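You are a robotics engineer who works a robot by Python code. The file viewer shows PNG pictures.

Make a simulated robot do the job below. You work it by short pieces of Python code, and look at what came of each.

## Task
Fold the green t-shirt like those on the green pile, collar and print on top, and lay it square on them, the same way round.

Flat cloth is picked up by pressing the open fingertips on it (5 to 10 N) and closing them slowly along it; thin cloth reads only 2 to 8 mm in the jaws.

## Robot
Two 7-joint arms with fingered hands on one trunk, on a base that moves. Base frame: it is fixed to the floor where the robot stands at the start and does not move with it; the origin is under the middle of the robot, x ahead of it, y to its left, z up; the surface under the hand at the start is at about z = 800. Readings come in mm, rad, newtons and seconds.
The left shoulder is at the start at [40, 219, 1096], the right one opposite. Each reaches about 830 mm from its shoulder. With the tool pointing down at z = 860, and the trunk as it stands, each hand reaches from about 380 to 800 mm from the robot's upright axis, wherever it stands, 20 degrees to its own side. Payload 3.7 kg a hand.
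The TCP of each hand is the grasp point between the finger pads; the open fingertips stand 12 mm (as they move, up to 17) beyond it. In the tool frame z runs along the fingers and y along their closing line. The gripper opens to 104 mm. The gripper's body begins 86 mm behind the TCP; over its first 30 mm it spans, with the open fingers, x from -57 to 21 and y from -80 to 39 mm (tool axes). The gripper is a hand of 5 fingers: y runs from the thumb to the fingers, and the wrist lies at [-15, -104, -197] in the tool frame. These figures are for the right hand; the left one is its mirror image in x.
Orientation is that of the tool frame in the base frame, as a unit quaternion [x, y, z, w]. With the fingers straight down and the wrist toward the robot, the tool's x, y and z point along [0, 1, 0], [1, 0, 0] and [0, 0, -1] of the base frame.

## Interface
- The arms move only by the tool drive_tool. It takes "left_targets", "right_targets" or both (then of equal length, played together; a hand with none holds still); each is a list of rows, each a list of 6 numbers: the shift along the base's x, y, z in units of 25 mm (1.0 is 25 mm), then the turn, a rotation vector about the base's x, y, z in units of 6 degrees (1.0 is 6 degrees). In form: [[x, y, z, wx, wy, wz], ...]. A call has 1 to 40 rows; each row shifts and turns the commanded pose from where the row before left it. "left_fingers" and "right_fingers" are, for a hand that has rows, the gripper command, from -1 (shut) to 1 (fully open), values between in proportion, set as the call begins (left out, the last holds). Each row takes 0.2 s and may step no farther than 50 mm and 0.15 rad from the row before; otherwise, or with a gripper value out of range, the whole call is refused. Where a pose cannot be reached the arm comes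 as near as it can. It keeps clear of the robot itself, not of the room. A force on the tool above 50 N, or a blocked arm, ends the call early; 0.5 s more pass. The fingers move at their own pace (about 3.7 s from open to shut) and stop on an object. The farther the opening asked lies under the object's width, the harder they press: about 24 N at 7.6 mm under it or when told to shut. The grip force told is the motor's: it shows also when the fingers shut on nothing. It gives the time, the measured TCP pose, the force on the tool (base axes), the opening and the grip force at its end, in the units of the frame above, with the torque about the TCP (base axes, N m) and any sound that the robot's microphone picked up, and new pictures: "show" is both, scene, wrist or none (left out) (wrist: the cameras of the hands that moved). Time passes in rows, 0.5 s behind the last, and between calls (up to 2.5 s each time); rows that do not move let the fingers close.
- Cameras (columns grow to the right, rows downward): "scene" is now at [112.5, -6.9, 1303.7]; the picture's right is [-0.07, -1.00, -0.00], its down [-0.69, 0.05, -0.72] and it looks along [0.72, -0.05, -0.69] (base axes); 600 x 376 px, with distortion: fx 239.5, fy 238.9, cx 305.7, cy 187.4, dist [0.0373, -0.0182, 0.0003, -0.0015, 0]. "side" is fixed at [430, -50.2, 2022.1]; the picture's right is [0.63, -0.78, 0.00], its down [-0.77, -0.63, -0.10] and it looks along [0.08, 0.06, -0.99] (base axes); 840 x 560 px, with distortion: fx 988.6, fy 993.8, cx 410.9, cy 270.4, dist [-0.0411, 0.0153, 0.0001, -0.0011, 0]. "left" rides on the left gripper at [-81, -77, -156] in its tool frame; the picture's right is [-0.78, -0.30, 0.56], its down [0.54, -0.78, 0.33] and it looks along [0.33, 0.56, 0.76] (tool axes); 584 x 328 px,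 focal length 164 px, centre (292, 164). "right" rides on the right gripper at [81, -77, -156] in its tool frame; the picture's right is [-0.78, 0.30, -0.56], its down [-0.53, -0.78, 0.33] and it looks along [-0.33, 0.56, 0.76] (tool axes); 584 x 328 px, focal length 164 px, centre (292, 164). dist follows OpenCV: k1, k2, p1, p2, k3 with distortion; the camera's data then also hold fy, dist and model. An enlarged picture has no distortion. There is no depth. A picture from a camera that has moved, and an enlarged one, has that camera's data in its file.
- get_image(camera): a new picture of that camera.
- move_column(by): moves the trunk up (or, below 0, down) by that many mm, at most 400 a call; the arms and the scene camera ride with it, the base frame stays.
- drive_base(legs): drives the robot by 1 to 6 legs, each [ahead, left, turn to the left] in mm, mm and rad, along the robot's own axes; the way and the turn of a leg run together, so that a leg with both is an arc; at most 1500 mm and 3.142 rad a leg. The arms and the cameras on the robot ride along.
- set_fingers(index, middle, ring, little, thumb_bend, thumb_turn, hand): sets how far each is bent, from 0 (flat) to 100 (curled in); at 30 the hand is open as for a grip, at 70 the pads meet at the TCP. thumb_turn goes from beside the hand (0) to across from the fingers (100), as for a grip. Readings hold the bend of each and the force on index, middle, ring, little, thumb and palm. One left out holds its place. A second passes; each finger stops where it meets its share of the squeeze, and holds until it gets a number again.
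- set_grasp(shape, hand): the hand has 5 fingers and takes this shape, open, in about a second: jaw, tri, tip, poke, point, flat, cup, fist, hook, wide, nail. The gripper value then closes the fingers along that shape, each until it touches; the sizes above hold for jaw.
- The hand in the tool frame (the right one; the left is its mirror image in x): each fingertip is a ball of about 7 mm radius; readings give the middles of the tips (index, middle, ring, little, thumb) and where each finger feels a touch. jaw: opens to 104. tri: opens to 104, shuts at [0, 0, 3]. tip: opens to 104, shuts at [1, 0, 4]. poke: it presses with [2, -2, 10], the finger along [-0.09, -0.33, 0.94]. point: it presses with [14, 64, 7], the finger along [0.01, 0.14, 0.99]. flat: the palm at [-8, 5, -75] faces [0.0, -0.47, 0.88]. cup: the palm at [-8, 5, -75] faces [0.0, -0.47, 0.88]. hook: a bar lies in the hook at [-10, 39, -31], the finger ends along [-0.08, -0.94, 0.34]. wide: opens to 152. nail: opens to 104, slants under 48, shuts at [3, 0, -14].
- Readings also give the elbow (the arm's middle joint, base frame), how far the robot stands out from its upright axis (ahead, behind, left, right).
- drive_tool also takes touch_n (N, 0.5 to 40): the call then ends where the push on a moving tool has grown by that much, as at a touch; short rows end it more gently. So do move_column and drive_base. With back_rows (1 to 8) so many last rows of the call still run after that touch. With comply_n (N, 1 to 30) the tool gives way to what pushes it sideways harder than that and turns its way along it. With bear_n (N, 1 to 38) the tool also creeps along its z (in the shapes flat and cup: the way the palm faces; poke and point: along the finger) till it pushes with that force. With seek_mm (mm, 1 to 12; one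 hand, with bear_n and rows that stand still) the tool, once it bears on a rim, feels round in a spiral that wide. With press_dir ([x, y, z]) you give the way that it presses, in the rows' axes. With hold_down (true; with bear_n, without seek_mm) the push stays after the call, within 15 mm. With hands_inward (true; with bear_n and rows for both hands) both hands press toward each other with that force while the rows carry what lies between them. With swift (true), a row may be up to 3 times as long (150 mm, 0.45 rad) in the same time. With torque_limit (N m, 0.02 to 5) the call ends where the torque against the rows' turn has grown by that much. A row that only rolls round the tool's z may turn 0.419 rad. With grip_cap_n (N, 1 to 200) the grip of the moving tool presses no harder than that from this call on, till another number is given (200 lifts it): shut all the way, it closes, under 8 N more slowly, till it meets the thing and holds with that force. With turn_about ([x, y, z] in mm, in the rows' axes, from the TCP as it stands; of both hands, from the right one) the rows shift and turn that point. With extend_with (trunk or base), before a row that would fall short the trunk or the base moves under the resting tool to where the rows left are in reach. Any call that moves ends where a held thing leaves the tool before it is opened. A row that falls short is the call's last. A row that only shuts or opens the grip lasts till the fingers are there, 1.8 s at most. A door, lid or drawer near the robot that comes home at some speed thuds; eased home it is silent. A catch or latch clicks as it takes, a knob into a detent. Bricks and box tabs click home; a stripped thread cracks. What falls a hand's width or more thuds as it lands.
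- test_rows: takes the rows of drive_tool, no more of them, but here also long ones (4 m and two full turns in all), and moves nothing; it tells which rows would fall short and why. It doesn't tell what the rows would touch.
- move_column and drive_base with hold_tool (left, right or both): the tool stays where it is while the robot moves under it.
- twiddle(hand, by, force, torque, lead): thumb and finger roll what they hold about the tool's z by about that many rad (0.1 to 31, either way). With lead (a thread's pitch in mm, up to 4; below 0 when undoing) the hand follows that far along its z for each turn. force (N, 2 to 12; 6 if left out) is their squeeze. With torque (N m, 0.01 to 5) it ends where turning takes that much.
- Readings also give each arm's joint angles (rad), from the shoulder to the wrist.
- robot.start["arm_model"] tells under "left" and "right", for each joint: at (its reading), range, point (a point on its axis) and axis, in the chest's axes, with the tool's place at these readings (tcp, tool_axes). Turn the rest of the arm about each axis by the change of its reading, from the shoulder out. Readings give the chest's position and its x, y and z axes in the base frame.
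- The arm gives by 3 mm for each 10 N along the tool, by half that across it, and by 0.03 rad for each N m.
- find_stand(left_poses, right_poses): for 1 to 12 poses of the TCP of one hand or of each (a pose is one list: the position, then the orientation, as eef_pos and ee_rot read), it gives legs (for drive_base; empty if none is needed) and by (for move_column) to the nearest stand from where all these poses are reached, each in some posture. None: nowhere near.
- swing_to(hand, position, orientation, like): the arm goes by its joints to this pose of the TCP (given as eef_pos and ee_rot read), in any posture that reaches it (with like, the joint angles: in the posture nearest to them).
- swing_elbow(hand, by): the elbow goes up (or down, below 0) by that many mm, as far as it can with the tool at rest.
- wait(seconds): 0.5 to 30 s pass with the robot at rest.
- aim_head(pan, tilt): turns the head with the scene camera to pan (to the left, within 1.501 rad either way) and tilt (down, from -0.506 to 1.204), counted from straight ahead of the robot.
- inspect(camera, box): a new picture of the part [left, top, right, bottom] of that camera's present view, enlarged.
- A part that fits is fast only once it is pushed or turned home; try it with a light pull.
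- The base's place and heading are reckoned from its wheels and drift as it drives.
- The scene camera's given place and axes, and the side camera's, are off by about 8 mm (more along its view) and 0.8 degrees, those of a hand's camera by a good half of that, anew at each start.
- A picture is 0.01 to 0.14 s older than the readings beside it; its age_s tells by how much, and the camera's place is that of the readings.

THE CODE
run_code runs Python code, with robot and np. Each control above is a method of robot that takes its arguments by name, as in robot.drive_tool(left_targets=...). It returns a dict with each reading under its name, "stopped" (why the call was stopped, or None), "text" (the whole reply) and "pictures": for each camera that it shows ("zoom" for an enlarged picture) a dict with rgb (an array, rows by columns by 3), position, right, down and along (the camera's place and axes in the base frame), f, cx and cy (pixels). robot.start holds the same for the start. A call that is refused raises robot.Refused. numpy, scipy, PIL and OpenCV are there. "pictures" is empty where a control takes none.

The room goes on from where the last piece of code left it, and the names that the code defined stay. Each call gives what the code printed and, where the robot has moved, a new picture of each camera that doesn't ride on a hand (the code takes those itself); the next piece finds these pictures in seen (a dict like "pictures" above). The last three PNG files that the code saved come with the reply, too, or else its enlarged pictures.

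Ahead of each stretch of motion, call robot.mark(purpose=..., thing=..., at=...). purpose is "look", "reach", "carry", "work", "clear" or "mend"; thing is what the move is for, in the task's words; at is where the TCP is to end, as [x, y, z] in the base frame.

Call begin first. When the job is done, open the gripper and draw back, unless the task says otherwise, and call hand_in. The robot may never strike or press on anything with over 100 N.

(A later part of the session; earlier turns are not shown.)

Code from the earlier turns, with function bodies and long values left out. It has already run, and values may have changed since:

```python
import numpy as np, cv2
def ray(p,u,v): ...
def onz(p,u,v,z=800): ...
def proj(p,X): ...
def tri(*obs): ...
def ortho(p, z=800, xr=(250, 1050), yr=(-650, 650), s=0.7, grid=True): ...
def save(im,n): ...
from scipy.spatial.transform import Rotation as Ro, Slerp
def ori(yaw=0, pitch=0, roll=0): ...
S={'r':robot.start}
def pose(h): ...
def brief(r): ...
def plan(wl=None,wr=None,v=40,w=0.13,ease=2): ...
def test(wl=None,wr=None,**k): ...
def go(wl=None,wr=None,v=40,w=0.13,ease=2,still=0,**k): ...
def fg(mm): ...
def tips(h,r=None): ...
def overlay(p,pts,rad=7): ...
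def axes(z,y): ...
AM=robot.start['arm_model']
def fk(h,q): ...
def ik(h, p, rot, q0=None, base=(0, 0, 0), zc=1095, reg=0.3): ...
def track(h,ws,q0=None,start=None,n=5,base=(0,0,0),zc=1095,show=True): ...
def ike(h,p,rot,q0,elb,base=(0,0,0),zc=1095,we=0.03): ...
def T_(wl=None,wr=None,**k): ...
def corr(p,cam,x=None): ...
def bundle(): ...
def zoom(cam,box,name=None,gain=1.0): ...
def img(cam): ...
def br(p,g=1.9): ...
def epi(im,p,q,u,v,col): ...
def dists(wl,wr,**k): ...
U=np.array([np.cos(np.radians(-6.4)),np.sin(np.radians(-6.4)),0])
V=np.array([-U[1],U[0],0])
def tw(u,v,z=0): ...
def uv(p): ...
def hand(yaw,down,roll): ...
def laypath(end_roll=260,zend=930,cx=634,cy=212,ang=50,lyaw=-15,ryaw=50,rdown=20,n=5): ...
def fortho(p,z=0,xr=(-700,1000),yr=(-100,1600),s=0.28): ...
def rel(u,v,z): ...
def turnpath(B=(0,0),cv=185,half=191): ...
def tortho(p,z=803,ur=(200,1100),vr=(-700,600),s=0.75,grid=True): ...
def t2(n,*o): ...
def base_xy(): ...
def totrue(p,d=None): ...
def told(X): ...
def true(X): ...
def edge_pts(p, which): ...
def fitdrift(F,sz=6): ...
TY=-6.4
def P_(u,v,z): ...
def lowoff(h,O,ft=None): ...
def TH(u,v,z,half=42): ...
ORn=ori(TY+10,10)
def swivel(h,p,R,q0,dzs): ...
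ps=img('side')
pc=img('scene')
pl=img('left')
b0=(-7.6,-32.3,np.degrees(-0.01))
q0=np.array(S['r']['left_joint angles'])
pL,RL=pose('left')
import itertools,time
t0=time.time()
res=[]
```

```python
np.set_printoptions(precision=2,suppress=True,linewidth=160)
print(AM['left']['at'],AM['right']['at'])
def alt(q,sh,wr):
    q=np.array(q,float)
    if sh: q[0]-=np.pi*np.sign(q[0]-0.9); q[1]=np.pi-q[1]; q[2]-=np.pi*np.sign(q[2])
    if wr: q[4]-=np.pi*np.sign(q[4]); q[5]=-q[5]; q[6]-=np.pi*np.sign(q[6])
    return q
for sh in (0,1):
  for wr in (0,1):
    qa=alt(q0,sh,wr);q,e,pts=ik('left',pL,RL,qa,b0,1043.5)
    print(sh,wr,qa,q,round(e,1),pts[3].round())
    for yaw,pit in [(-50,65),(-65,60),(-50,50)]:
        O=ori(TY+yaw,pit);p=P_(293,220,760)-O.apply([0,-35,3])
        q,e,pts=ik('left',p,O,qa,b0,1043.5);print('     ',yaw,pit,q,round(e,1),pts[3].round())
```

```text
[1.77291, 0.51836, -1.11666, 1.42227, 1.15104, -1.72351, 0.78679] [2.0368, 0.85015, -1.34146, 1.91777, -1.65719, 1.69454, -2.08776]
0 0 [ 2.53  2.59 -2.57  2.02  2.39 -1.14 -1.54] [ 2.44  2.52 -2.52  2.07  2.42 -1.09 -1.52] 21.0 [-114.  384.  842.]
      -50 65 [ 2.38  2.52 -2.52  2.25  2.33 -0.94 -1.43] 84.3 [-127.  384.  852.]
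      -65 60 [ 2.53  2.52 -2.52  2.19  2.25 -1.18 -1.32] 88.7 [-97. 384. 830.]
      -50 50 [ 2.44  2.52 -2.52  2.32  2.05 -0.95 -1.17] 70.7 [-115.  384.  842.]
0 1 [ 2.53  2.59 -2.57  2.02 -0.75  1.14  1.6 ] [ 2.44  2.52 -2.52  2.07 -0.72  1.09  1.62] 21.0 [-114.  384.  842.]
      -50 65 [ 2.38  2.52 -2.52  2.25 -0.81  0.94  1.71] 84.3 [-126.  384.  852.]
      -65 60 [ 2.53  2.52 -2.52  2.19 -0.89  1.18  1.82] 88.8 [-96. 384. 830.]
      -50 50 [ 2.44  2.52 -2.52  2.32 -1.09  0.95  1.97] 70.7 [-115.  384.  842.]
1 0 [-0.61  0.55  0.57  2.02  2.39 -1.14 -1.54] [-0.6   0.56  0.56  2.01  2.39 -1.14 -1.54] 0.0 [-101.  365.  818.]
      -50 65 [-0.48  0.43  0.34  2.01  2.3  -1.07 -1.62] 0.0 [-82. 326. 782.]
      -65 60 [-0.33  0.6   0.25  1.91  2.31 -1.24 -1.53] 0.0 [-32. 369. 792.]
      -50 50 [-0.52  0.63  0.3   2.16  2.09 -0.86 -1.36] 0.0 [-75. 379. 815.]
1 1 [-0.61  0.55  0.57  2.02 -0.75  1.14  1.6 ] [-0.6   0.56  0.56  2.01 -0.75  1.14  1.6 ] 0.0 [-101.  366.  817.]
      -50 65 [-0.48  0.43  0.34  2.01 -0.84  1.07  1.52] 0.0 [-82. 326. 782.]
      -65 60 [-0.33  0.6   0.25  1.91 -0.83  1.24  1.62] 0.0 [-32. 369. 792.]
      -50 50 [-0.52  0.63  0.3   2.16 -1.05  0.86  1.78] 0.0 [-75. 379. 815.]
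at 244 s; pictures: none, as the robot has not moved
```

```python
def fkw(h,q,b=None,zc=None):
    r=S['r'];c=np.array(r['chest position'],float);A=np.array(r['chest axes'],float)
    P,R,pts=fk(h,q);return c+P@A,Ro.from_matrix(A.T@R),c+pts@A
print(fkw('left',q0)[0],pL)
for (u_,v_,z_,yaw,pit) in [(270,330,900,-50,50),(290,360,930,-45,40),(250,300,811,-50,65)]:
    O=ori(TY+yaw,pit);p=P_(u_,v_,z_)
    qa,e,_=ik('left',p,O,q0,b0,1043.5)
    for wr in (0,1):
        qb,e2,_=ik('left',p,O,alt(qa,1,wr),b0,1043.5)
        print(qa,round(e,1),qb,round(e2,1))
        print('   ',[fkw('left',qa+(qb-qa)*a)[0].round().astype(int).tolist() for a in np.linspace(0,1,7)])
```

```text
[296.26 236.61 812.86] [298.1 236.4 811.4]
[ 2.46  2.33 -2.27  2.06  2.45 -1.14 -1.23] 0.0 [-0.68  0.81  0.87  2.06  2.45 -1.14 -1.23] 0.0
    [[304, 290, 900], [294, 338, 927], [320, 300, 948], [339, 222, 945], [340, 170, 942], [337, 192, 933], [304, 290, 900]]
[ 2.46  2.33 -2.27  2.06  2.45 -1.14 -1.23] 0.0 [-0.68  0.82  0.87  2.06 -0.69  1.14  1.91] 0.0
    [[304, 290, 900], [363, 430, 919], [466, 416, 1027], [514, 276, 1100], [464, 191, 1115], [392, 208, 1046], [304, 290, 900]]
[ 2.45  2.18 -2.13  2.05  2.32 -1.11 -0.99] 0.0 [-0.69  0.97  1.01  2.05  2.32 -1.11 -0.99] 0.0
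    [[327, 318, 930], [323, 346, 960], [347, 305, 979], [364, 238, 976], [366, 201, 969], [360, 228, 956], [327, 318, 930]]
[ 2.45  2.18 -2.13  2.05  2.32 -1.11 -0.99] 0.0 [-0.69  0.97  1.01  2.05 -0.83  1.11  2.15] 0.0
    [[327, 318, 930], [396, 431, 980], [480, 399, 1092], [502, 275, 1161], [452, 205, 1157], [396, 223, 1072], [327, 318, 930]]
[ 2.42  2.52 -2.52  1.94  2.59 -1.22 -1.68] 16.3 [-0.67  0.6   0.57  1.89  2.6  -1.24 -1.71] 0.0
    [[275, 270, 821], [253, 361, 850], [293, 338, 880], [326, 243, 873], [328, 159, 867], [324, 162, 858], [280, 263, 811]]
[ 2.42  2.52 -2.52  1.94  2.59 -1.22 -1.68] 16.3 [-0.67  0.6   0.57  1.89 -0.54  1.24  1.43] 0.0
    [[275, 270, 821], [297, 461, 794], [429, 503, 893], [543, 346, 959], [518, 211, 984], [423, 206, 943], [280, 263, 811]]
at 244 s; pictures: none, as the robot has not moved
```

```python
def thp(O,u,v,z,half=43): return P_(u,v,z)-O.apply([0,-half,3])
Os=ori(TY-55,62)
Oe=ori(TY-30,8)
pre=(P_(265,320,875),ori(TY-52,55))
ws=[(thp(Os,262,275,765),Os),(thp(Os,294,225,756),Os),(thp(Os,285,215,803),Os),(P_(350,220,930),ori(TY-50,45)),(P_(490,230,1010),ori(TY-40,30)),(P_(630,240,940),ori(TY-35,15)),(P_(700,240,830),Oe)]
qa,e,_=ik('left',*pre,q0,b0,1043.5);print(qa,e)
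for wr in (0,1):
    qb,e2,_=ik('left',*pre,alt(qa,1,wr),b0,1043.5);print('winding',wr,qb,e2)
    q,_=track('left',ws,qb,pre,base=b0,zc=1043.5)
    # later: half fold poses, base at x=110,y=-250
    b1=(110,-250,TY)
    q2,e,pts=ik('left',tw(735,-265,817),ori(TY-90,0),q,b1,1043.5);print('  hem',q2,e)
    b2=(150,280,TY)
    q3,e,pts=ik('left',tw(700,375,830),ori(TY-90,0),q2,b2,1043.5);print('  collar',q3,e)
    b3=(110,-510,TY)
    q4,e,pts=ik('left',tw(900,-420,880),ori(TY,25),q3,b3,1043.5);print('  pile',q4,e)
```

```text
[ 2.5   2.4  -2.38  2.01  2.49 -1.19 -1.37] 0.00013616823320548646
winding 0 [-0.64  0.74  0.76  2.01  2.49 -1.19 -1.37] 4.676997439625995e-07
   [297.45 221.39 804.38] [-0.54  0.57  0.47  1.94  2.43 -1.22 -1.59] err 0.0 worst 0.0 elbow [-84. 368. 810.] wrist [204. 425. 805.]
   [323.14 167.88 795.38] [-0.44  0.54  0.3   1.99  2.32 -1.08 -1.58] err 0.0 worst 0.0 elbow [-64. 355. 792.] wrist [229. 371. 796.]
   [312.99 159.05 842.38] [-0.49  0.58  0.36  2.15  2.32 -0.99 -1.45] err 0.0 worst 0.0 elbow [-72. 368. 804.] wrist [219. 362. 843.]
   [369.72 171.51 930.  ] [-0.37  1.15  0.43  2.28  2.16 -0.62 -0.85] err 0.0 worst 0.0 elbow [  7. 480. 922.] wrist [264. 358. 996.]
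   [ 509.9   164.44 1010.  ] [-0.57  2.09  0.57  1.9   2.73 -0.3  -0.83] err 0.0 worst 0.0 elbow [ 139.  456. 1176.] wrist [ 390.  312. 1129.]
   [650.08 157.36 940.  ] [-1.06  2.52  0.81  1.22  2.68 -0.53 -0.71] err 0.0 worst 0.0 elbow [ 273.  359. 1161.] wrist [ 546.  269. 1104.]
   [719.56 148.86 830.  ] [-1.1   2.52  0.66  1.37  2.52 -0.17 -0.51] err 87.0 worst 87.0 elbow [ 277.  360. 1150.] wrist [ 523.  263. 1024.]
  hem [-1.1   2.52  0.88  1.73  2.6  -0.34 -1.17] 148.59295386967418
  collar [-1.1   2.52  0.82  1.56  2.71 -0.58 -1.32] 79.5253476581558
  pile [-1.1   2.52  0.7   1.59  2.81  0.34 -0.51] 136.10433279546396
winding 1 [-0.64  0.74  0.76  2.01 -0.65  1.19  1.77] 9.663337654991673e-07
   [297.45 221.39 804.38] [-0.54  0.57  0.47  1.94 -0.71  1.22  1.55] err 0.0 worst 0.0 elbow [-84. 368. 810.] wrist [204. 425. 805.]
   [323.14 167.88 795.38] [-0.44  0.54  0.3   1.99 -0.82  1.08  1.57] err 0.0 worst 0.0 elbow [-63. 355. 792.] wrist [229. 371. 796.]
   [312.99 159.05 842.38] [-0.49  0.58  0.36  2.15 -0.82  0.99  1.69] err 0.0 worst 0.0 elbow [-72. 368. 804.] wrist [219. 362. 843.]
   [369.72 171.51 930.  ] [-0.37  1.15  0.43  2.28 -0.98  0.62  2.29] err 0.0 worst 0.0 elbow [  8. 480. 922.] wrist [264. 358. 996.]
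   [ 509.9   164.44 1010.  ] [-0.57  2.09  0.57  1.9  -0.41  0.3   2.31] err 0.0 worst 0.0 elbow [ 139.  456. 1176.] wrist [ 390.  312. 1129.]
   [650.08 157.36 940.  ] [-1.06  2.52  0.81  1.22 -0.46  0.53  2.43] err 0.0 worst 0.0 elbow [ 273.  359. 1161.] wrist [ 546.  269. 1104.]
   [719.56 148.86 830.  ] [-1.1   2.52  0.66  1.37 -0.62  0.17  2.63] err 87.0 worst 87.0 elbow [ 277.  360. 1150.] wrist [ 523.  263. 1024.]
  hem [-1.1   2.52  0.88  1.73 -0.54  0.34  1.98] 148.6284307695238
  collar [-1.1   2.52  0.82  1.56 -0.44  0.58  1.82] 79.57390648754176
  pile [-1.1   2.52  0.87  1.65  0.52 -0.51  1.81] 120.8651271230417
at 244 s; pictures: none, as the robot has not moved
```

```python
z=zoom('side',[170,150,370,390],'z1.png',1.3)
for px in [(229,192),(203,297)]: print(uv(onz(ps,*px,804)))
OL1=ori(TY-52,8)
def dirv(yaw): return np.array([np.cos(np.radians(yaw)),np.sin(np.radians(yaw))])
E=np.array([338,278.]);d=dirv(-52)
Ec=E+d*(-13+25)
print('TCP',Ec,'thumb',Ec-25*d)
wl=[(P_(268,310,868),ori(TY-51,52)),(P_(310,292,880),ori(TY-52,25)),(P_(*Ec,832),OL1)]
t=T_(wl,None)
pr,Rr=pose('right')
wl2=wl+[(P_(*Ec,817),OL1),(P_(*(Ec+14*d),817),OL1),(P_(385,265,880),ori(TY-40,10)),(P_(475,278,925),ori(TY-20,10)),(P_(570,284,890),ori(TY,10)),(P_(615,286,832),ori(TY+12,10))]
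wr2=[(pr,Rr)]*3+[(P_(425,-264,817),ORn),(P_(439,-262,817),ORn),(P_(455,-263,858),ORn),(P_(508,-262,885),ori(TY+5,10)),(P_(565,-259,862),ori(TY,10)),(P_(592,-257,828),ori(TY,10))]
t=T_(wl2,wr2)
q,_=track('left',wl2,base=b0,zc=1043.5)
q,_=track('right',wr2[3:],base=b0,zc=1043.5)
```

```text
[419.72 328.1  804.  ]
[306.38 255.12 804.  ]
TCP [345.39 268.54] thumb [330.   288.24]
10 10 every row is in reach
20 20 every row is in reach
   [299.26 270.81 868.  ] [ 2.46  2.38 -2.39  2.06  2.45 -1.12 -1.35] err 0.0 worst 9.2 elbow [-93. 416. 863.] wrist [193. 464. 907.]
   [338.76 247.84 880.  ] [ 2.37  1.91 -2.3   2.19  2.14 -0.91 -0.86] err 0.0 worst 9.2 elbow [-19. 491. 969.] wrist [ 258.  407. 1015.]
   [371.04 220.26 832.  ] [ 2.27  1.49 -2.42  2.16  1.92 -0.71 -0.56] err 0.0 worst 9.2 elbow [  75.  502. 1058.] wrist [ 315.  340. 1013.]
   [371.04 220.26 817.  ] [ 2.24  1.48 -2.44  2.16  1.92 -0.66 -0.59] err 0.0 worst 9.2 elbow [  78.  501. 1058.] wrist [315. 340. 998.]
   [378.25 208.26 817.  ] [ 2.22  1.41 -2.45  2.15  1.91 -0.6  -0.55] err 0.0 worst 9.2 elbow [  94.  498. 1069.] wrist [322. 328. 998.]
   [409.92 211.93 880.  ] [ 2.37  1.4  -2.39  2.16  1.77 -0.66 -0.16] err 0.0 worst 9.2 elbow [  92.  497. 1081.] wrist [ 326.  322. 1056.]
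   [500.84 213.9  925.  ] [ 2.37  1.11 -2.37  1.97  1.54 -0.62  0.44] err 0.0 worst 9.2 elbow [ 153.  463. 1145.] wrist [ 385.  288. 1101.]
   [595.86 208.32 890.  ] [ 2.14  0.8  -2.32  1.7   1.19 -0.64  1.06] err 0.0 worst 9.2 elbow [ 236.  403. 1157.] wrist [ 461.  239. 1066.]
   [640.77 204.84 832.  ] [ 1.94  0.64 -2.29  1.51  1.01 -0.71  1.38] err 0.0 worst 9.2 elbow [ 284.  362. 1127.] wrist [ 503.  206. 1008.]
   [ 385.39 -318.01  817.  ] [ 2.25  1.45 -2.52  2.45  0.61 -0.94  1.26] err 0.0 worst 0.0 elbow [  73. -566. 1062.] wrist [ 249. -342.  993.]
   [ 399.53 -317.73  817.  ] [ 2.23  1.4  -2.5   2.41  0.62 -0.91  1.3 ] err 0.0 worst 0.0 elbow [  88. -562. 1073.] wrist [ 264. -341.  993.]
   [ 415.29 -320.66  858.  ] [ 2.34  1.38 -2.45  2.37  0.83 -0.94  1.17] err 0.0 worst 0.0 elbow [  88. -561. 1085.] wrist [ 279. -344. 1034.]
   [ 468.02 -326.11  885.  ] [ 2.33  1.19 -2.39  2.19  0.94 -0.92  1.24] err 0.0 worst 0.0 elbow [ 129. -542. 1123.] wrist [ 331. -338. 1061.]
   [ 524.96 -330.05  862.  ] [ 2.17  1.02 -2.35  1.98  0.89 -0.86  1.38] err 0.0 worst 0.0 elbow [ 181. -515. 1134.] wrist [ 387. -330. 1038.]
   [ 552.   -331.34  828.  ] [ 2.05  0.94 -2.35  1.86  0.82 -0.78  1.44] err 0.0 worst 0.0 elbow [ 207. -502. 1123.] wrist [ 414. -331. 1004.]
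at 244 s; pictures: scene, side, z1.png
```

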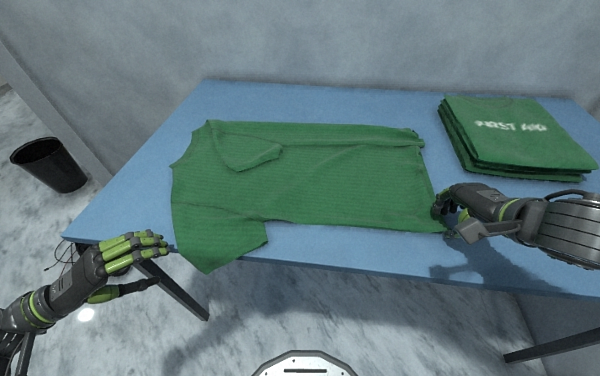

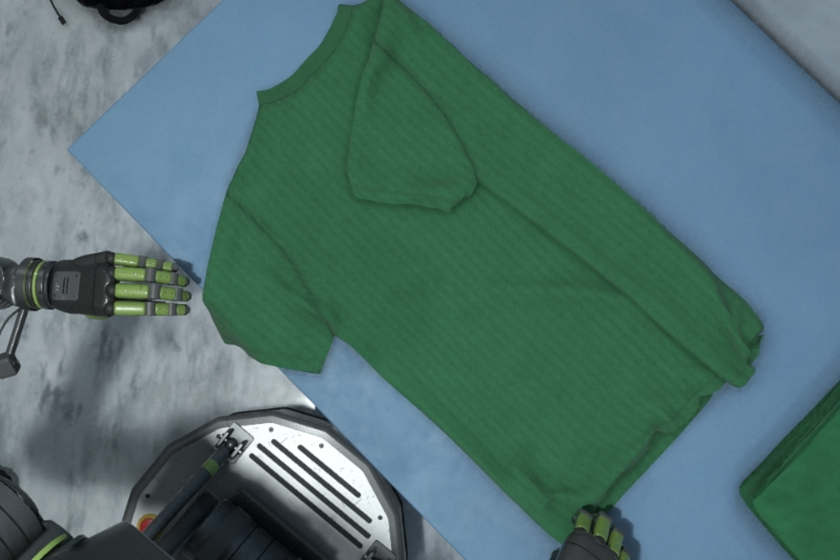

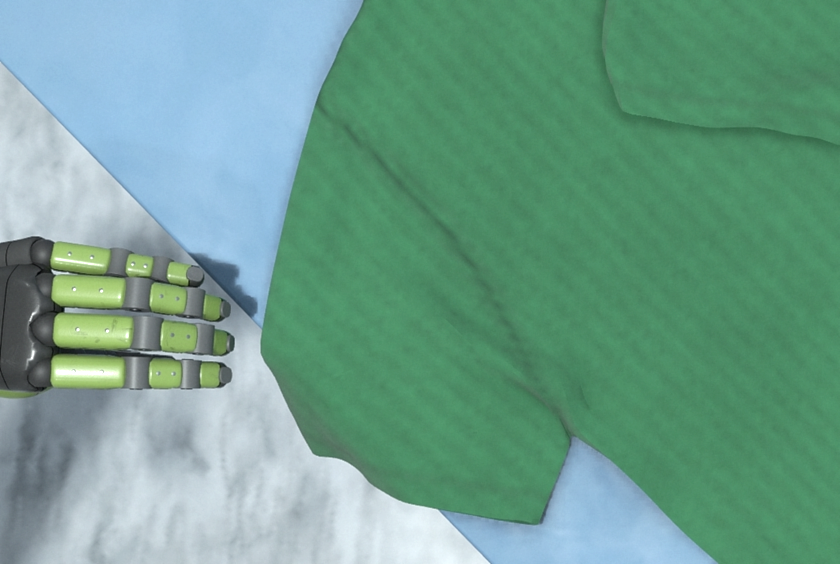

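```python
robot.mark(purpose='reach',thing='near sleeve of the green t-shirt',at=P_(*Ec,817).tolist())
r=go(wl,None,v=35,left_fingers=fg(32))
print(S['r']['left_joint angles'],S['r']['chest position'])
print([uv(true(x)).round() for x in tips('left')])
pl=img('left'); save(cv2.resize(overlay(pl,list(tips('left'))),None,fx=1.8,fy=1.8,interpolation=cv2.INTER_CUBIC),'l.png')
z=zoom('scene',[110,180,290,290],'z1.png',1.3)
```

```text
t 246.9 stopped: None
  left [371.1, 221.0, 832.3] F [-0.4, 0.4, 0.4] gap 30.4 grip 0.0 ff [0.0, 0.0, 0.1, 0.0, 0.0, 0.1]
  right [386.3, -317.5, 832.8] F [-0.2, 0.5, 0.1] gap 31.3 grip 0.2 ff [0.1, 0.1, 0.1, 0.1, 0.0, 0.0]
   left joints allow a turn about the tool's z of: [3.142, -1.047] | stops so far: 1
[2.1, 1.517, -2.236, 2.168, 1.911, -0.726, -0.565] [-6.5, -31.9, 1045.3]
[array([354., 248., 831.]), array([368., 257., 831.]), array([382., 268., 835.]), array([393., 277., 848.]), array([331., 287., 826.])]
at 247 s; pictures: scene, side, l.png, z1.png
```

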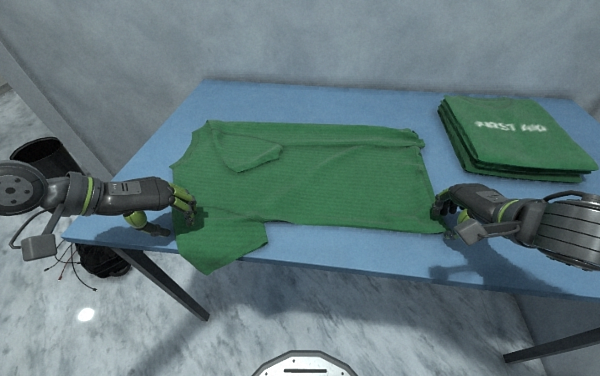

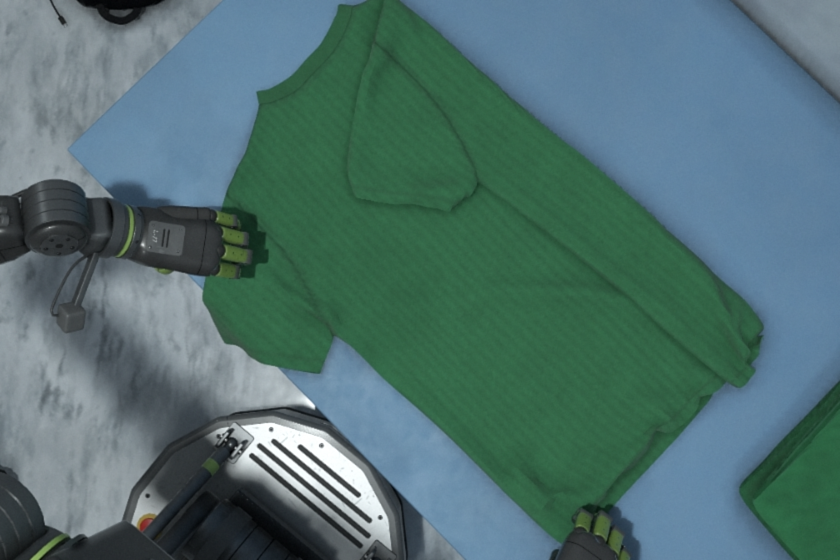

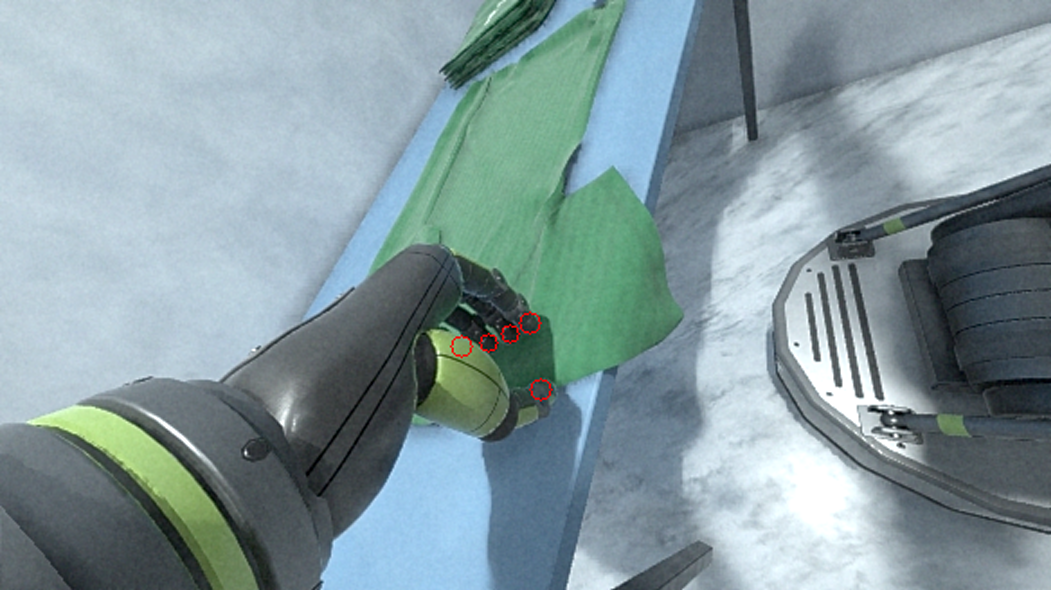

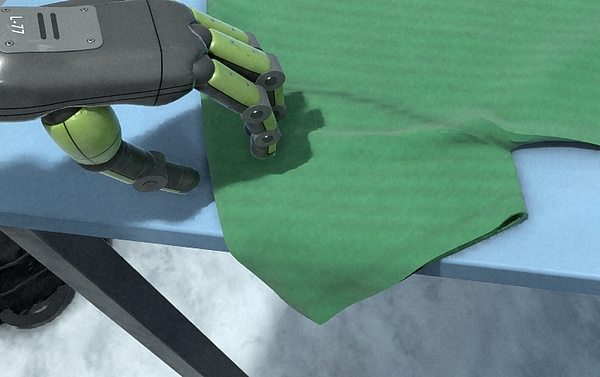

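```python
zl=zoom('left',[270,170,360,240],'z1.png',1.2)
zr=zoom('right',[230,150,350,250],'z2.png',1.2)
for px in [(560/1.8,386/1.8),(585/1.8,376/1.8)]:
    X=onz(pl,*px,805);th=tips('left')[4];y=pose('left')[1].apply([0,1,0]);print(uv(true(X)),'edge ahead of thumb',(X-th)[:2]@y[:2])
save(overlay(zl,list(tips('left'))+[np.r_[tips('left')[4][:2],810]]),'z1.png')
save(overlay(zr,list(tips('right'))+[np.r_[tips('right')[4][:2],810]]),'z2.png')
print([uv(true(x)).round() for x in tips('right')])
```

```text
[332.34 280.14 805.  ] edge ahead of thumb 5.473188624976178
[316.62 269.8  805.  ] edge ahead of thumb 3.8343491030736105
[array([ 450., -253.,  833.]), array([ 452., -270.,  832.]), array([ 455., -286.,  836.]), array([ 458., -302.,  849.]), array([ 402., -268.,  826.])]
at 247 s; pictures: z1.png, z2.png
```

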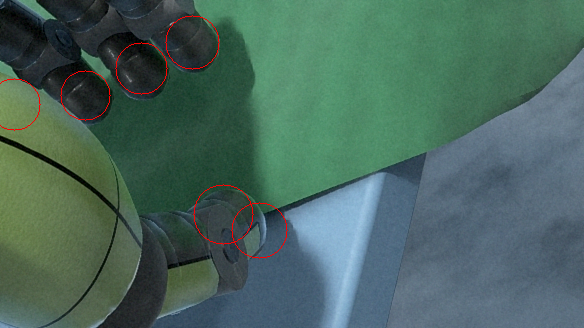

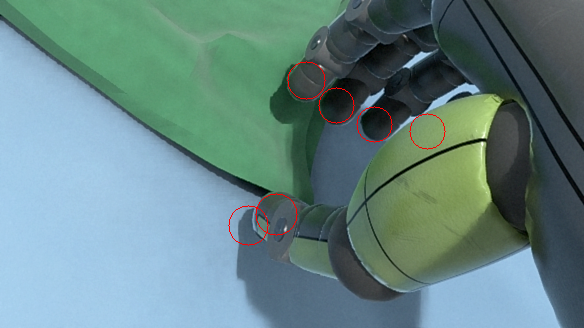

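```python
pL,RL=pose('left');pR,RR=pose('right')
yl=RL.apply([0,1,0]);yl[2]=0;yl/=np.linalg.norm(yl)
yr=RR.apply([0,1,0]);yr[2]=0;yr/=np.linalg.norm(yr)
aL=pL-5*yl;aR=pR+7*V
robot.mark(purpose='reach',thing='near sleeve and hem corner of the green t-shirt',at=[aL[0],aL[1],816])
r=go([(np.r_[aL[:2],824],RL),(np.r_[aL[:2],813],RL)],[(np.r_[aR[:2],825],RR),(np.r_[aR[:2],814],RR)],v=4,ease=0,touch_n=2.5)
rowsL=[list(yl*2.8/25)+[0,0,0]]*5+[[0]*6]*4
rowsR=[list(yr*2.8/25)+[0,0,0]]*5+[[0]*6]*4
r=brief(robot.drive_tool(left_targets=rowsL,right_targets=rowsR,left_fingers=-1,right_fingers=-1,bear_n=4.5,press_dir=[0,0,-1]))
print(r['left_fingertips'],r['right_fingertips'])
zl=zoom('left',[240,150,360,240],'z1.png',1.3)
zr=zoom('right',[230,150,350,240],'z2.png',1.3)
```

```text
t 248.7 stopped: stopped in row 6 (right hand): the force on the tool changed by as much as was asked; the commanded pose now lies on the row's line, as far along as the tool got
  left [369.0, 224.9, 818.0] F [-0.2, 0.4, 0.0] gap 30.4 grip 0.1 ff [0.0, 0.0, 0.0, 0.0, 0.0, 0.0]
  right [386.9, -310.7, 818.7] F [0.1, 0.2, 1.1] gap 32.4 grip 0.1 ff [0.0, 0.1, 0.0, 0.0, 1.2, 0.1]
   left joints allow a turn about the tool's z of: [3.142, -1.047] | right joints allow a turn about the tool's z of: [1.745, -4.189] | stops so far: 1 | stopped in row 6 (right hand): the force on the tool changed by as much as was asked; the commanded pose now lies on the row's line, as far along as the tool got
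t 251.0 stopped: None
  left [376.6, 212.5, 815.3] F [-0.4, 0.8, 4.1] gap 0.0 grip 23.8 ff [0.1, 0.0, 0.1, 0.0, 1.8, 0.0]
  right [401.4, -309.8, 817.2] F [-0.8, 0.1, 3.0] gap 0.0 grip 23.8 ff [0.0, 0.0, 0.1, 0.0, 0.1, 0.1]
   left joints allow a turn about the tool's z of: [3.142, -2.618] | right joints allow a turn about the tool's z of: [1.745, -4.014] | stops so far: 1
[[-5.6, 5.2, 4.0], [11.4, 3.5, 4.3], [27.5, 0.4, 1.3], [41.8, 1.5, -12.2], [0.3, -6.8, 4.1]] [[6.9, 3.0, 4.8], [-6.9, 1.7, 5.7], [-26.6, -0.3, -0.2], [-43.5, 1.6, -11.5], [1.9, -8.5, 4.2]]
at 251 s; pictures: scene, side, z1.png, z2.png
```

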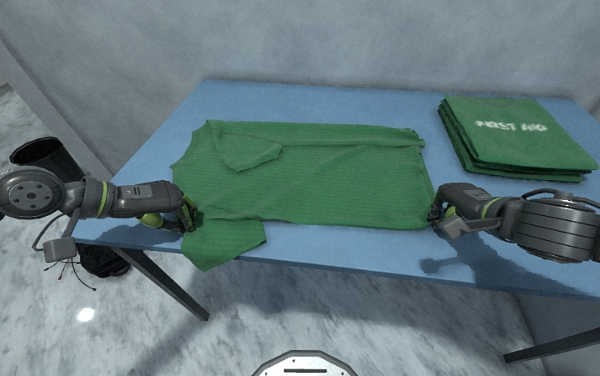

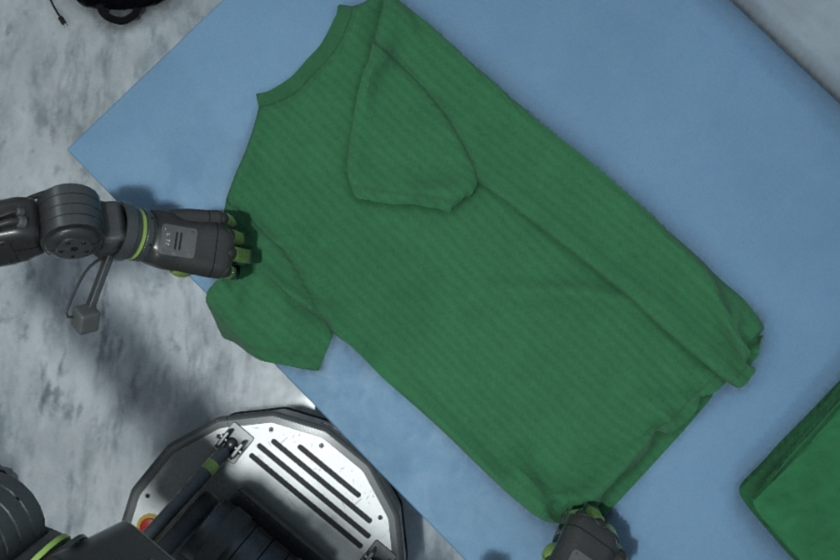

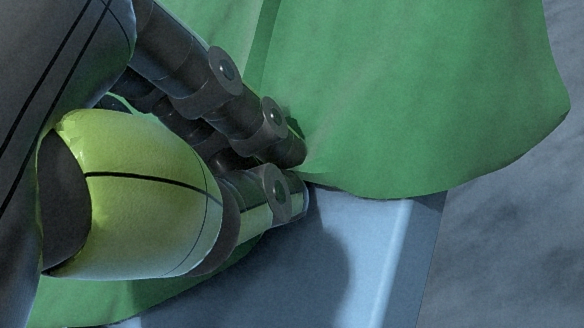

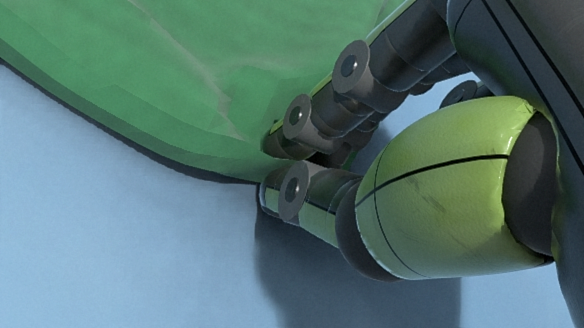

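```python
robot.mark(purpose='work',thing='green t-shirt: fold the near side over',at=P_(615,290,830).tolist())
wl=[(P_(368,268,868),ori(TY-44,10)),(P_(420,278,912),ori(TY-30,10)),(P_(490,286,928),ori(TY-15,10))]
wr=[(P_(445,-258,848),ORn),(P_(472,-259,876),ori(TY+7,10)),(P_(516,-258,888),ori(TY+4,10))]
r=go(wl,wr,v=22,w=0.1)
print(r['left_fingertips'],r['right_fingertips'])
zl=zoom('scene',[120,100,460,280],'z1.png',1.3)
pl=img('left'); save(cv2.resize(br(pl,1.3),None,fx=1.6,fy=1.6,interpolation=cv2.INTER_CUBIC),'l.png')
```

```text
t 255.0 stopped: None
  left [516.6, 220.3, 925.6] F [-0.4, -0.1, -0.3] gap 0.0 grip 24.0 ff [0.0, 0.0, 0.0, 0.0, 0.0, 0.0]
  right [476.6, -323.3, 885.1] F [-0.3, 0.6, -0.3] gap 0.0 grip 24.3 ff [0.1, 0.0, 0.0, 0.0, 0.1, 0.0]
   left joints allow a turn about the tool's z of: [3.142, -2.967] | right joints allow a turn about the tool's z of: [2.094, -3.665] | stops so far: 1
[[-5.9, 6.4, 5.2], [11.4, 3.5, 4.3], [27.5, 0.4, 1.3], [41.8, 1.5, -12.2], [-1.4, -4.8, 3.3]] [[6.9, 3.0, 4.8], [-7.6, 3.1, 5.4], [-26.6, -0.3, -0.2], [-43.5, 1.6, -11.5], [1.3, -9.3, 4.3]]
at 255 s; pictures: scene, side, z1.png, l.png
```

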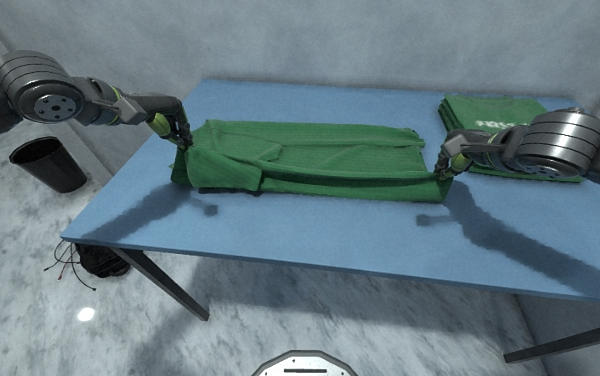

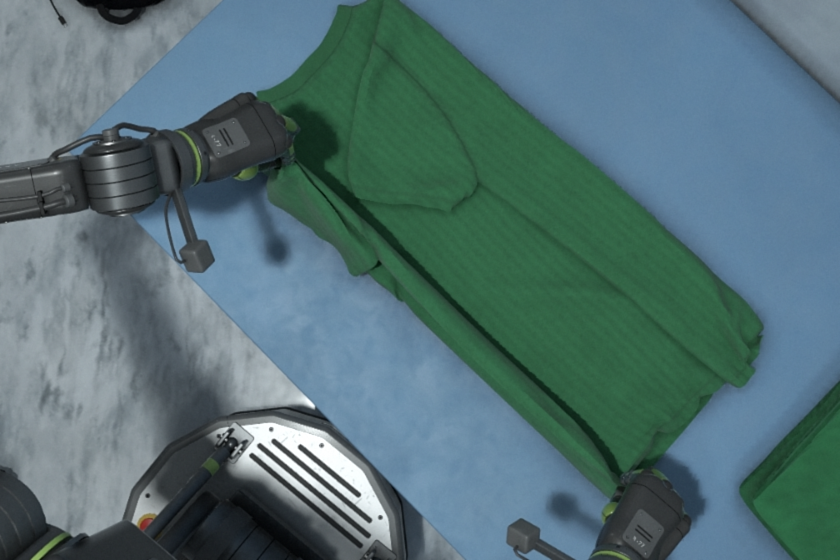

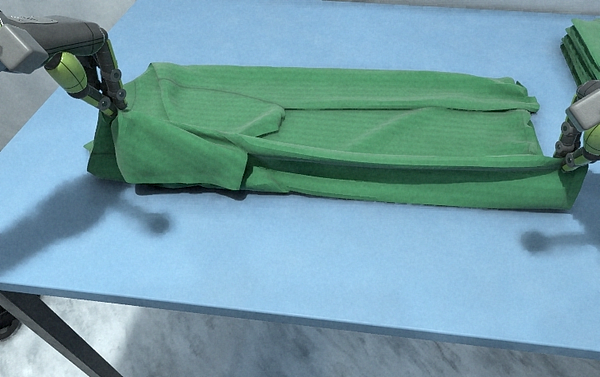

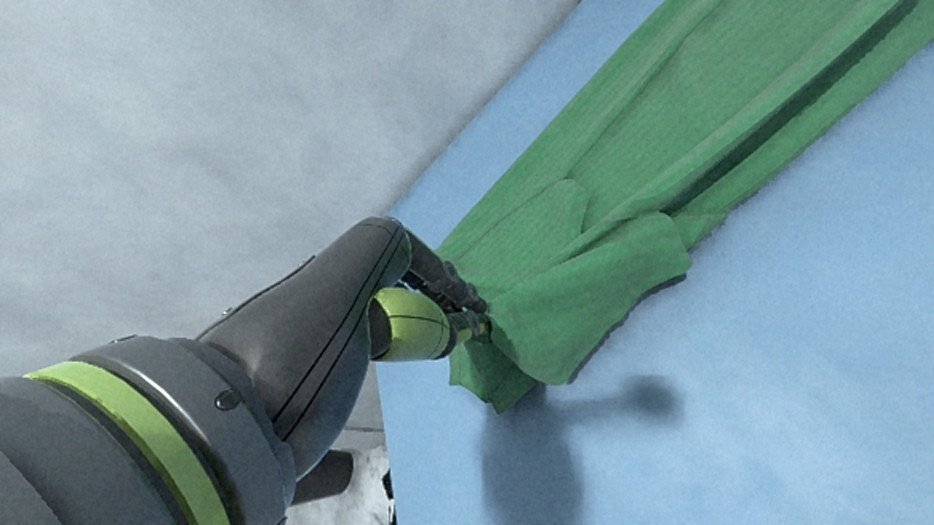

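```python
print(S['r']['clock'],pose('left')[0],pose('right')[0])
ps=img('side'); save(tortho(ps,803,(350,850),(-400,480),1.3),'ortho.png')
pr_=img('right'); save(cv2.resize(br(pr_,1.3),None,fx=1.6,fy=1.6,interpolation=cv2.INTER_CUBIC),'r.png')
zl=zoom('scene',[150,110,310,210],'z1.png',1.3)
```

```text
255.0 [516.6 220.3 925.6] [ 476.6 -323.3  885.1]
at 255 s; pictures: ortho.png, r.png, z1.png
```

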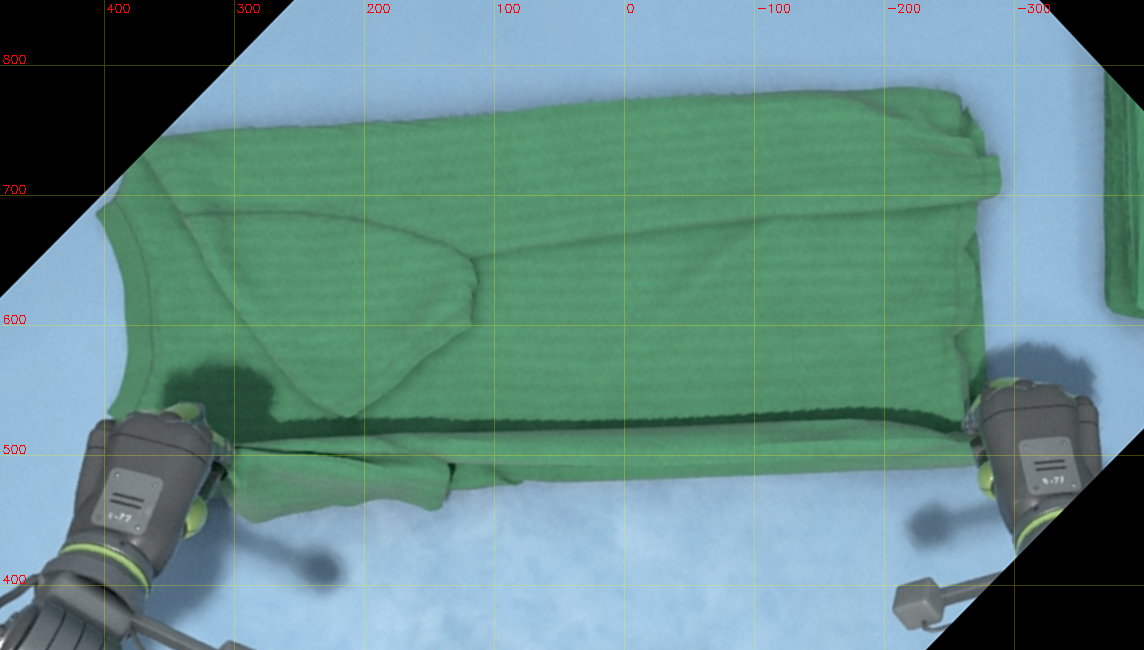

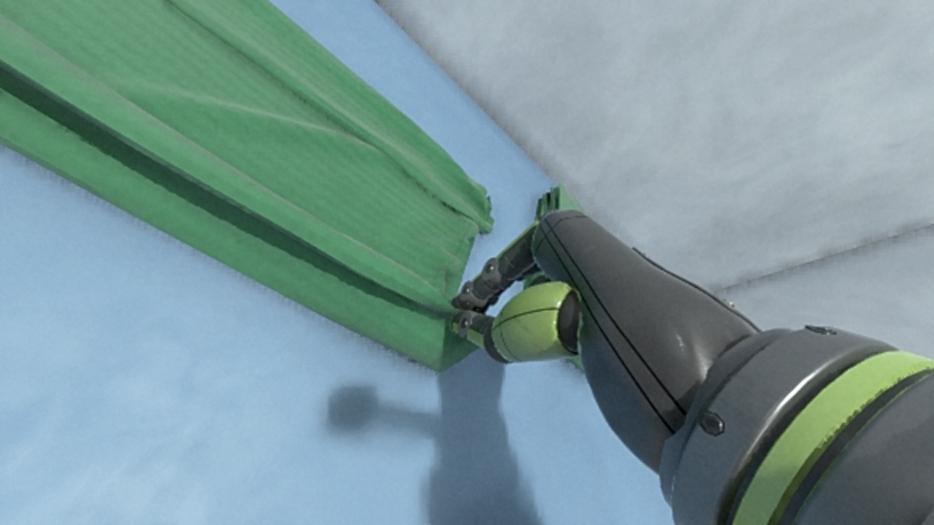

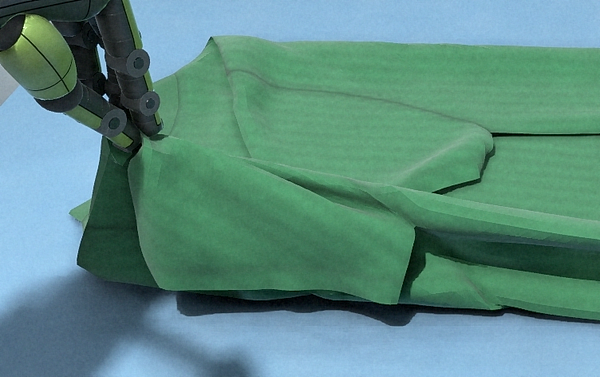

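```python
wl=[(P_(560,290,905),ori(TY-2,10)),(P_(598,291,865),ori(TY+8,10)),(P_(610,291,838),ori(TY+12,10))]
wr=[(P_(556,-258,874),ori(TY+2,10)),(P_(582,-257,850),ori(TY,10)),(P_(592,-257,832),ori(TY,10))]
r=go(wl,wr,v=22,w=0.1)
ps=img('side'); save(tortho(ps,806,(400,850),(-400,480),1.3),'ortho.png')
zl=zoom('scene',[140,100,460,220],'z1.png',1.3)
pl=img('left'); save(cv2.resize(br(pl,1.3),None,fx=1.6,fy=1.6,interpolation=cv2.INTER_CUBIC),'l.png')
```

```text
t 257.7 stopped: None
  left [636.3, 210.2, 837.9] F [-0.1, 0.1, 0.0] gap 0.0 grip 24.3 ff [0.1, 0.0, 0.1, 0.1, 0.0, 0.0]
  right [552.3, -331.1, 832.4] F [-0.2, 0.1, 0.0] gap 0.0 grip 24.1 ff [0.0, 0.0, 0.1, 0.0, 0.0, 0.0]
   left joints allow a turn about the tool's z of: [0.349, -1.92] | right joints allow a turn about the tool's z of: [2.269, -0.524] | stops so far: 1
at 258 s; pictures: scene, side, ortho.png, z1.png, l.png
```

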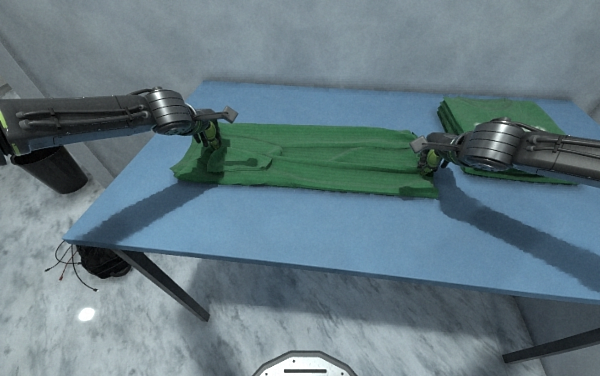

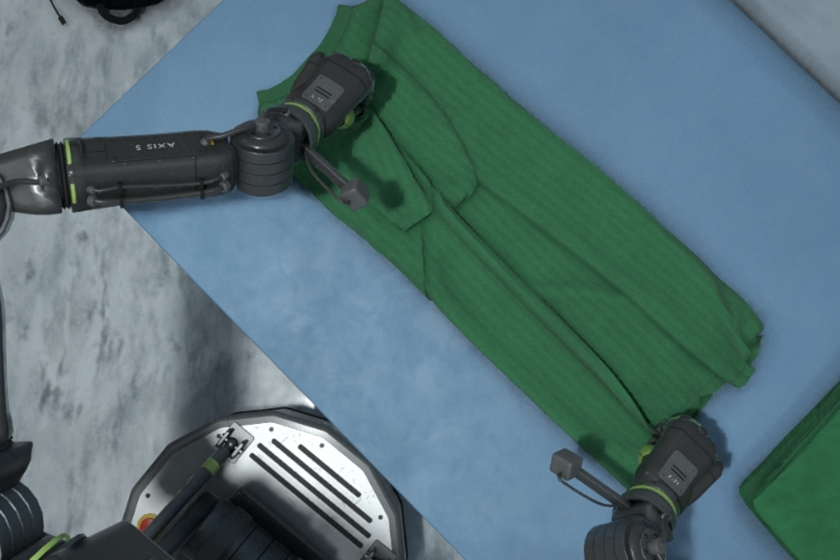

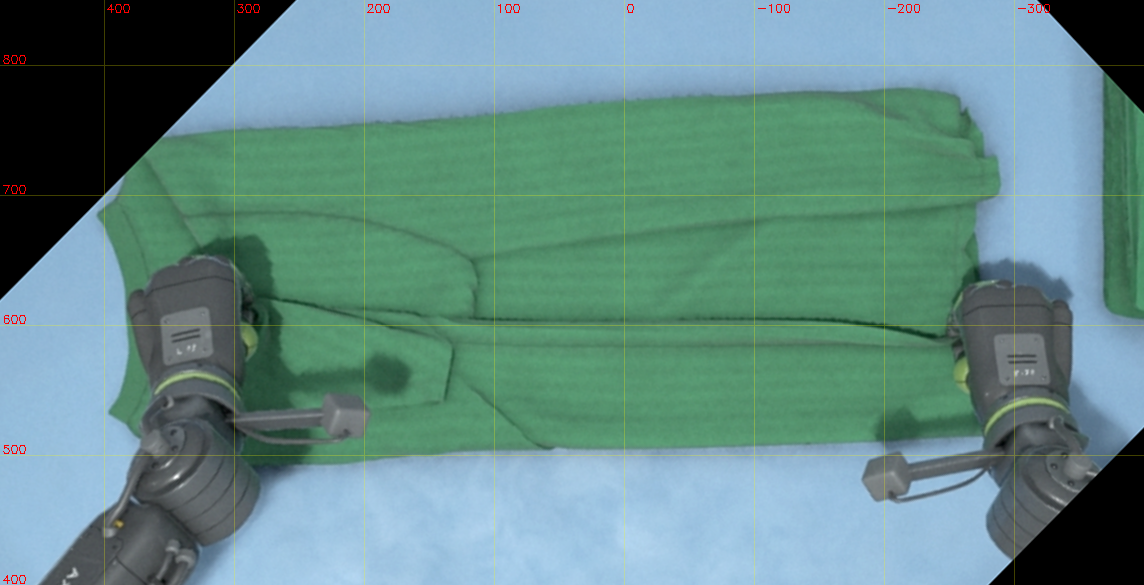

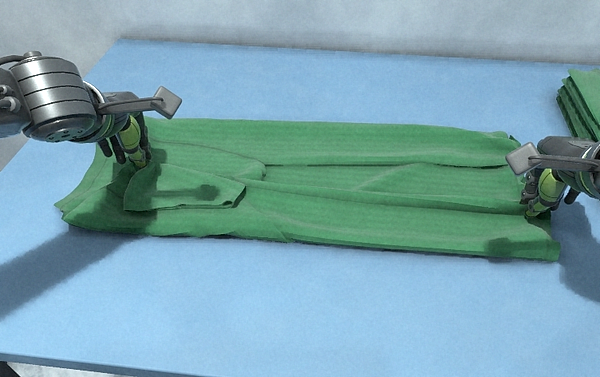

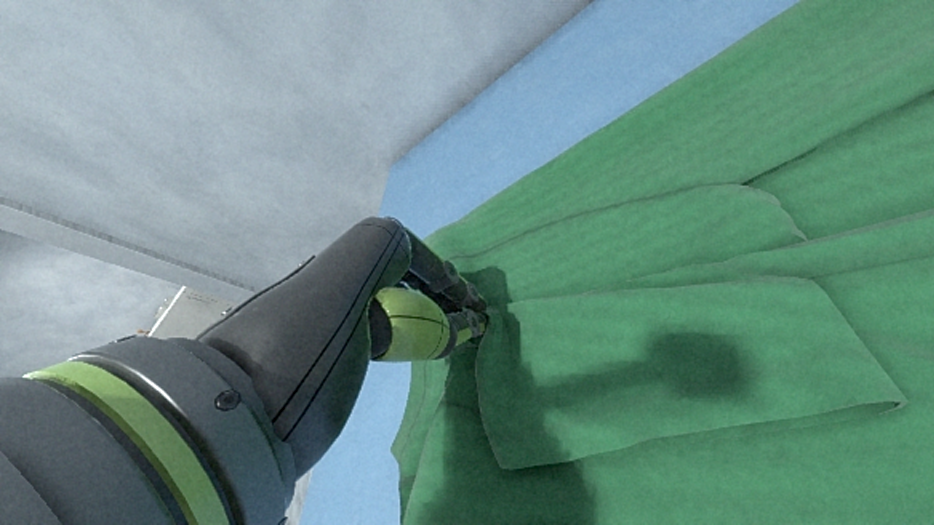

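```python
r=go([(P_(596,291,842),ori(TY+12,10)),(P_(591,291,829),ori(TY+12,10))],[(P_(592,-257,830),ori(TY,10)),(P_(592,-257,826),ori(TY,10))],v=8,ease=0)
robot.mark(purpose='clear',thing='green t-shirt, near side folded',at=P_(610,291,880).tolist())
pL,RL=pose('left');pR,RR=pose('right')
row=lambda d:list(np.array(d)/25)+[0,0,0]
rows=[row(2.5*U)]*4+[row(2.5*U+[0,0,4])]*2+[row(2*U+[0,0,10]),row([0,0,16]),row([0,0,12])]
r=brief(robot.drive_tool(left_targets=rows,right_targets=rows,left_fingers=fg(30),right_fingers=fg(30)))
ps=img('side'); save(tortho(ps,806,(400,850),(-400,480),1.3),'ortho.png')
zl=zoom('scene',[150,105,310,205],'z1.png',1.3)
zr=zoom('scene',[320,110,480,210],'z2.png',1.3)
```

```text
t 259.0 stopped: None
  left [617.5, 212.7, 829.4] F [0.0, 0.0, 0.3] gap 0.0 grip 23.8 ff [0.0, 0.0, 0.1, 0.0, 0.0, 0.0]
  right [551.8, -331.4, 825.7] F [-0.2, 0.5, 0.5] gap 0.0 grip 23.6 ff [0.1, 0.1, 0.0, 0.1, 0.0, 0.1]
   left joints allow a turn about the tool's z of: [0.524, -2.094] | right joints allow a turn about the tool's z of: [2.269, -0.524] | stops so far: 1
t 262.0 stopped: None
  left [635.0, 210.5, 875.0] F [-0.3, 0.4, -0.2] gap 31.1 grip 0.1 ff [0.0, 0.0, 0.0, 0.0, 0.1, 0.0]
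  right [569.1, -333.1, 871.8] F [-0.3, 0.2, -0.3] gap 31.5 grip 0.1 ff [0.0, 0.1, 0.1, 0.0, 0.0, 0.0]
   left joints allow a turn about the tool's z of: [0.524, -1.92] | right joints allow a turn about the tool's z of: [2.618, -0.524] | stops so far: 1
at 262 s; pictures: scene, side, ortho.png, z1.png, z2.png
```

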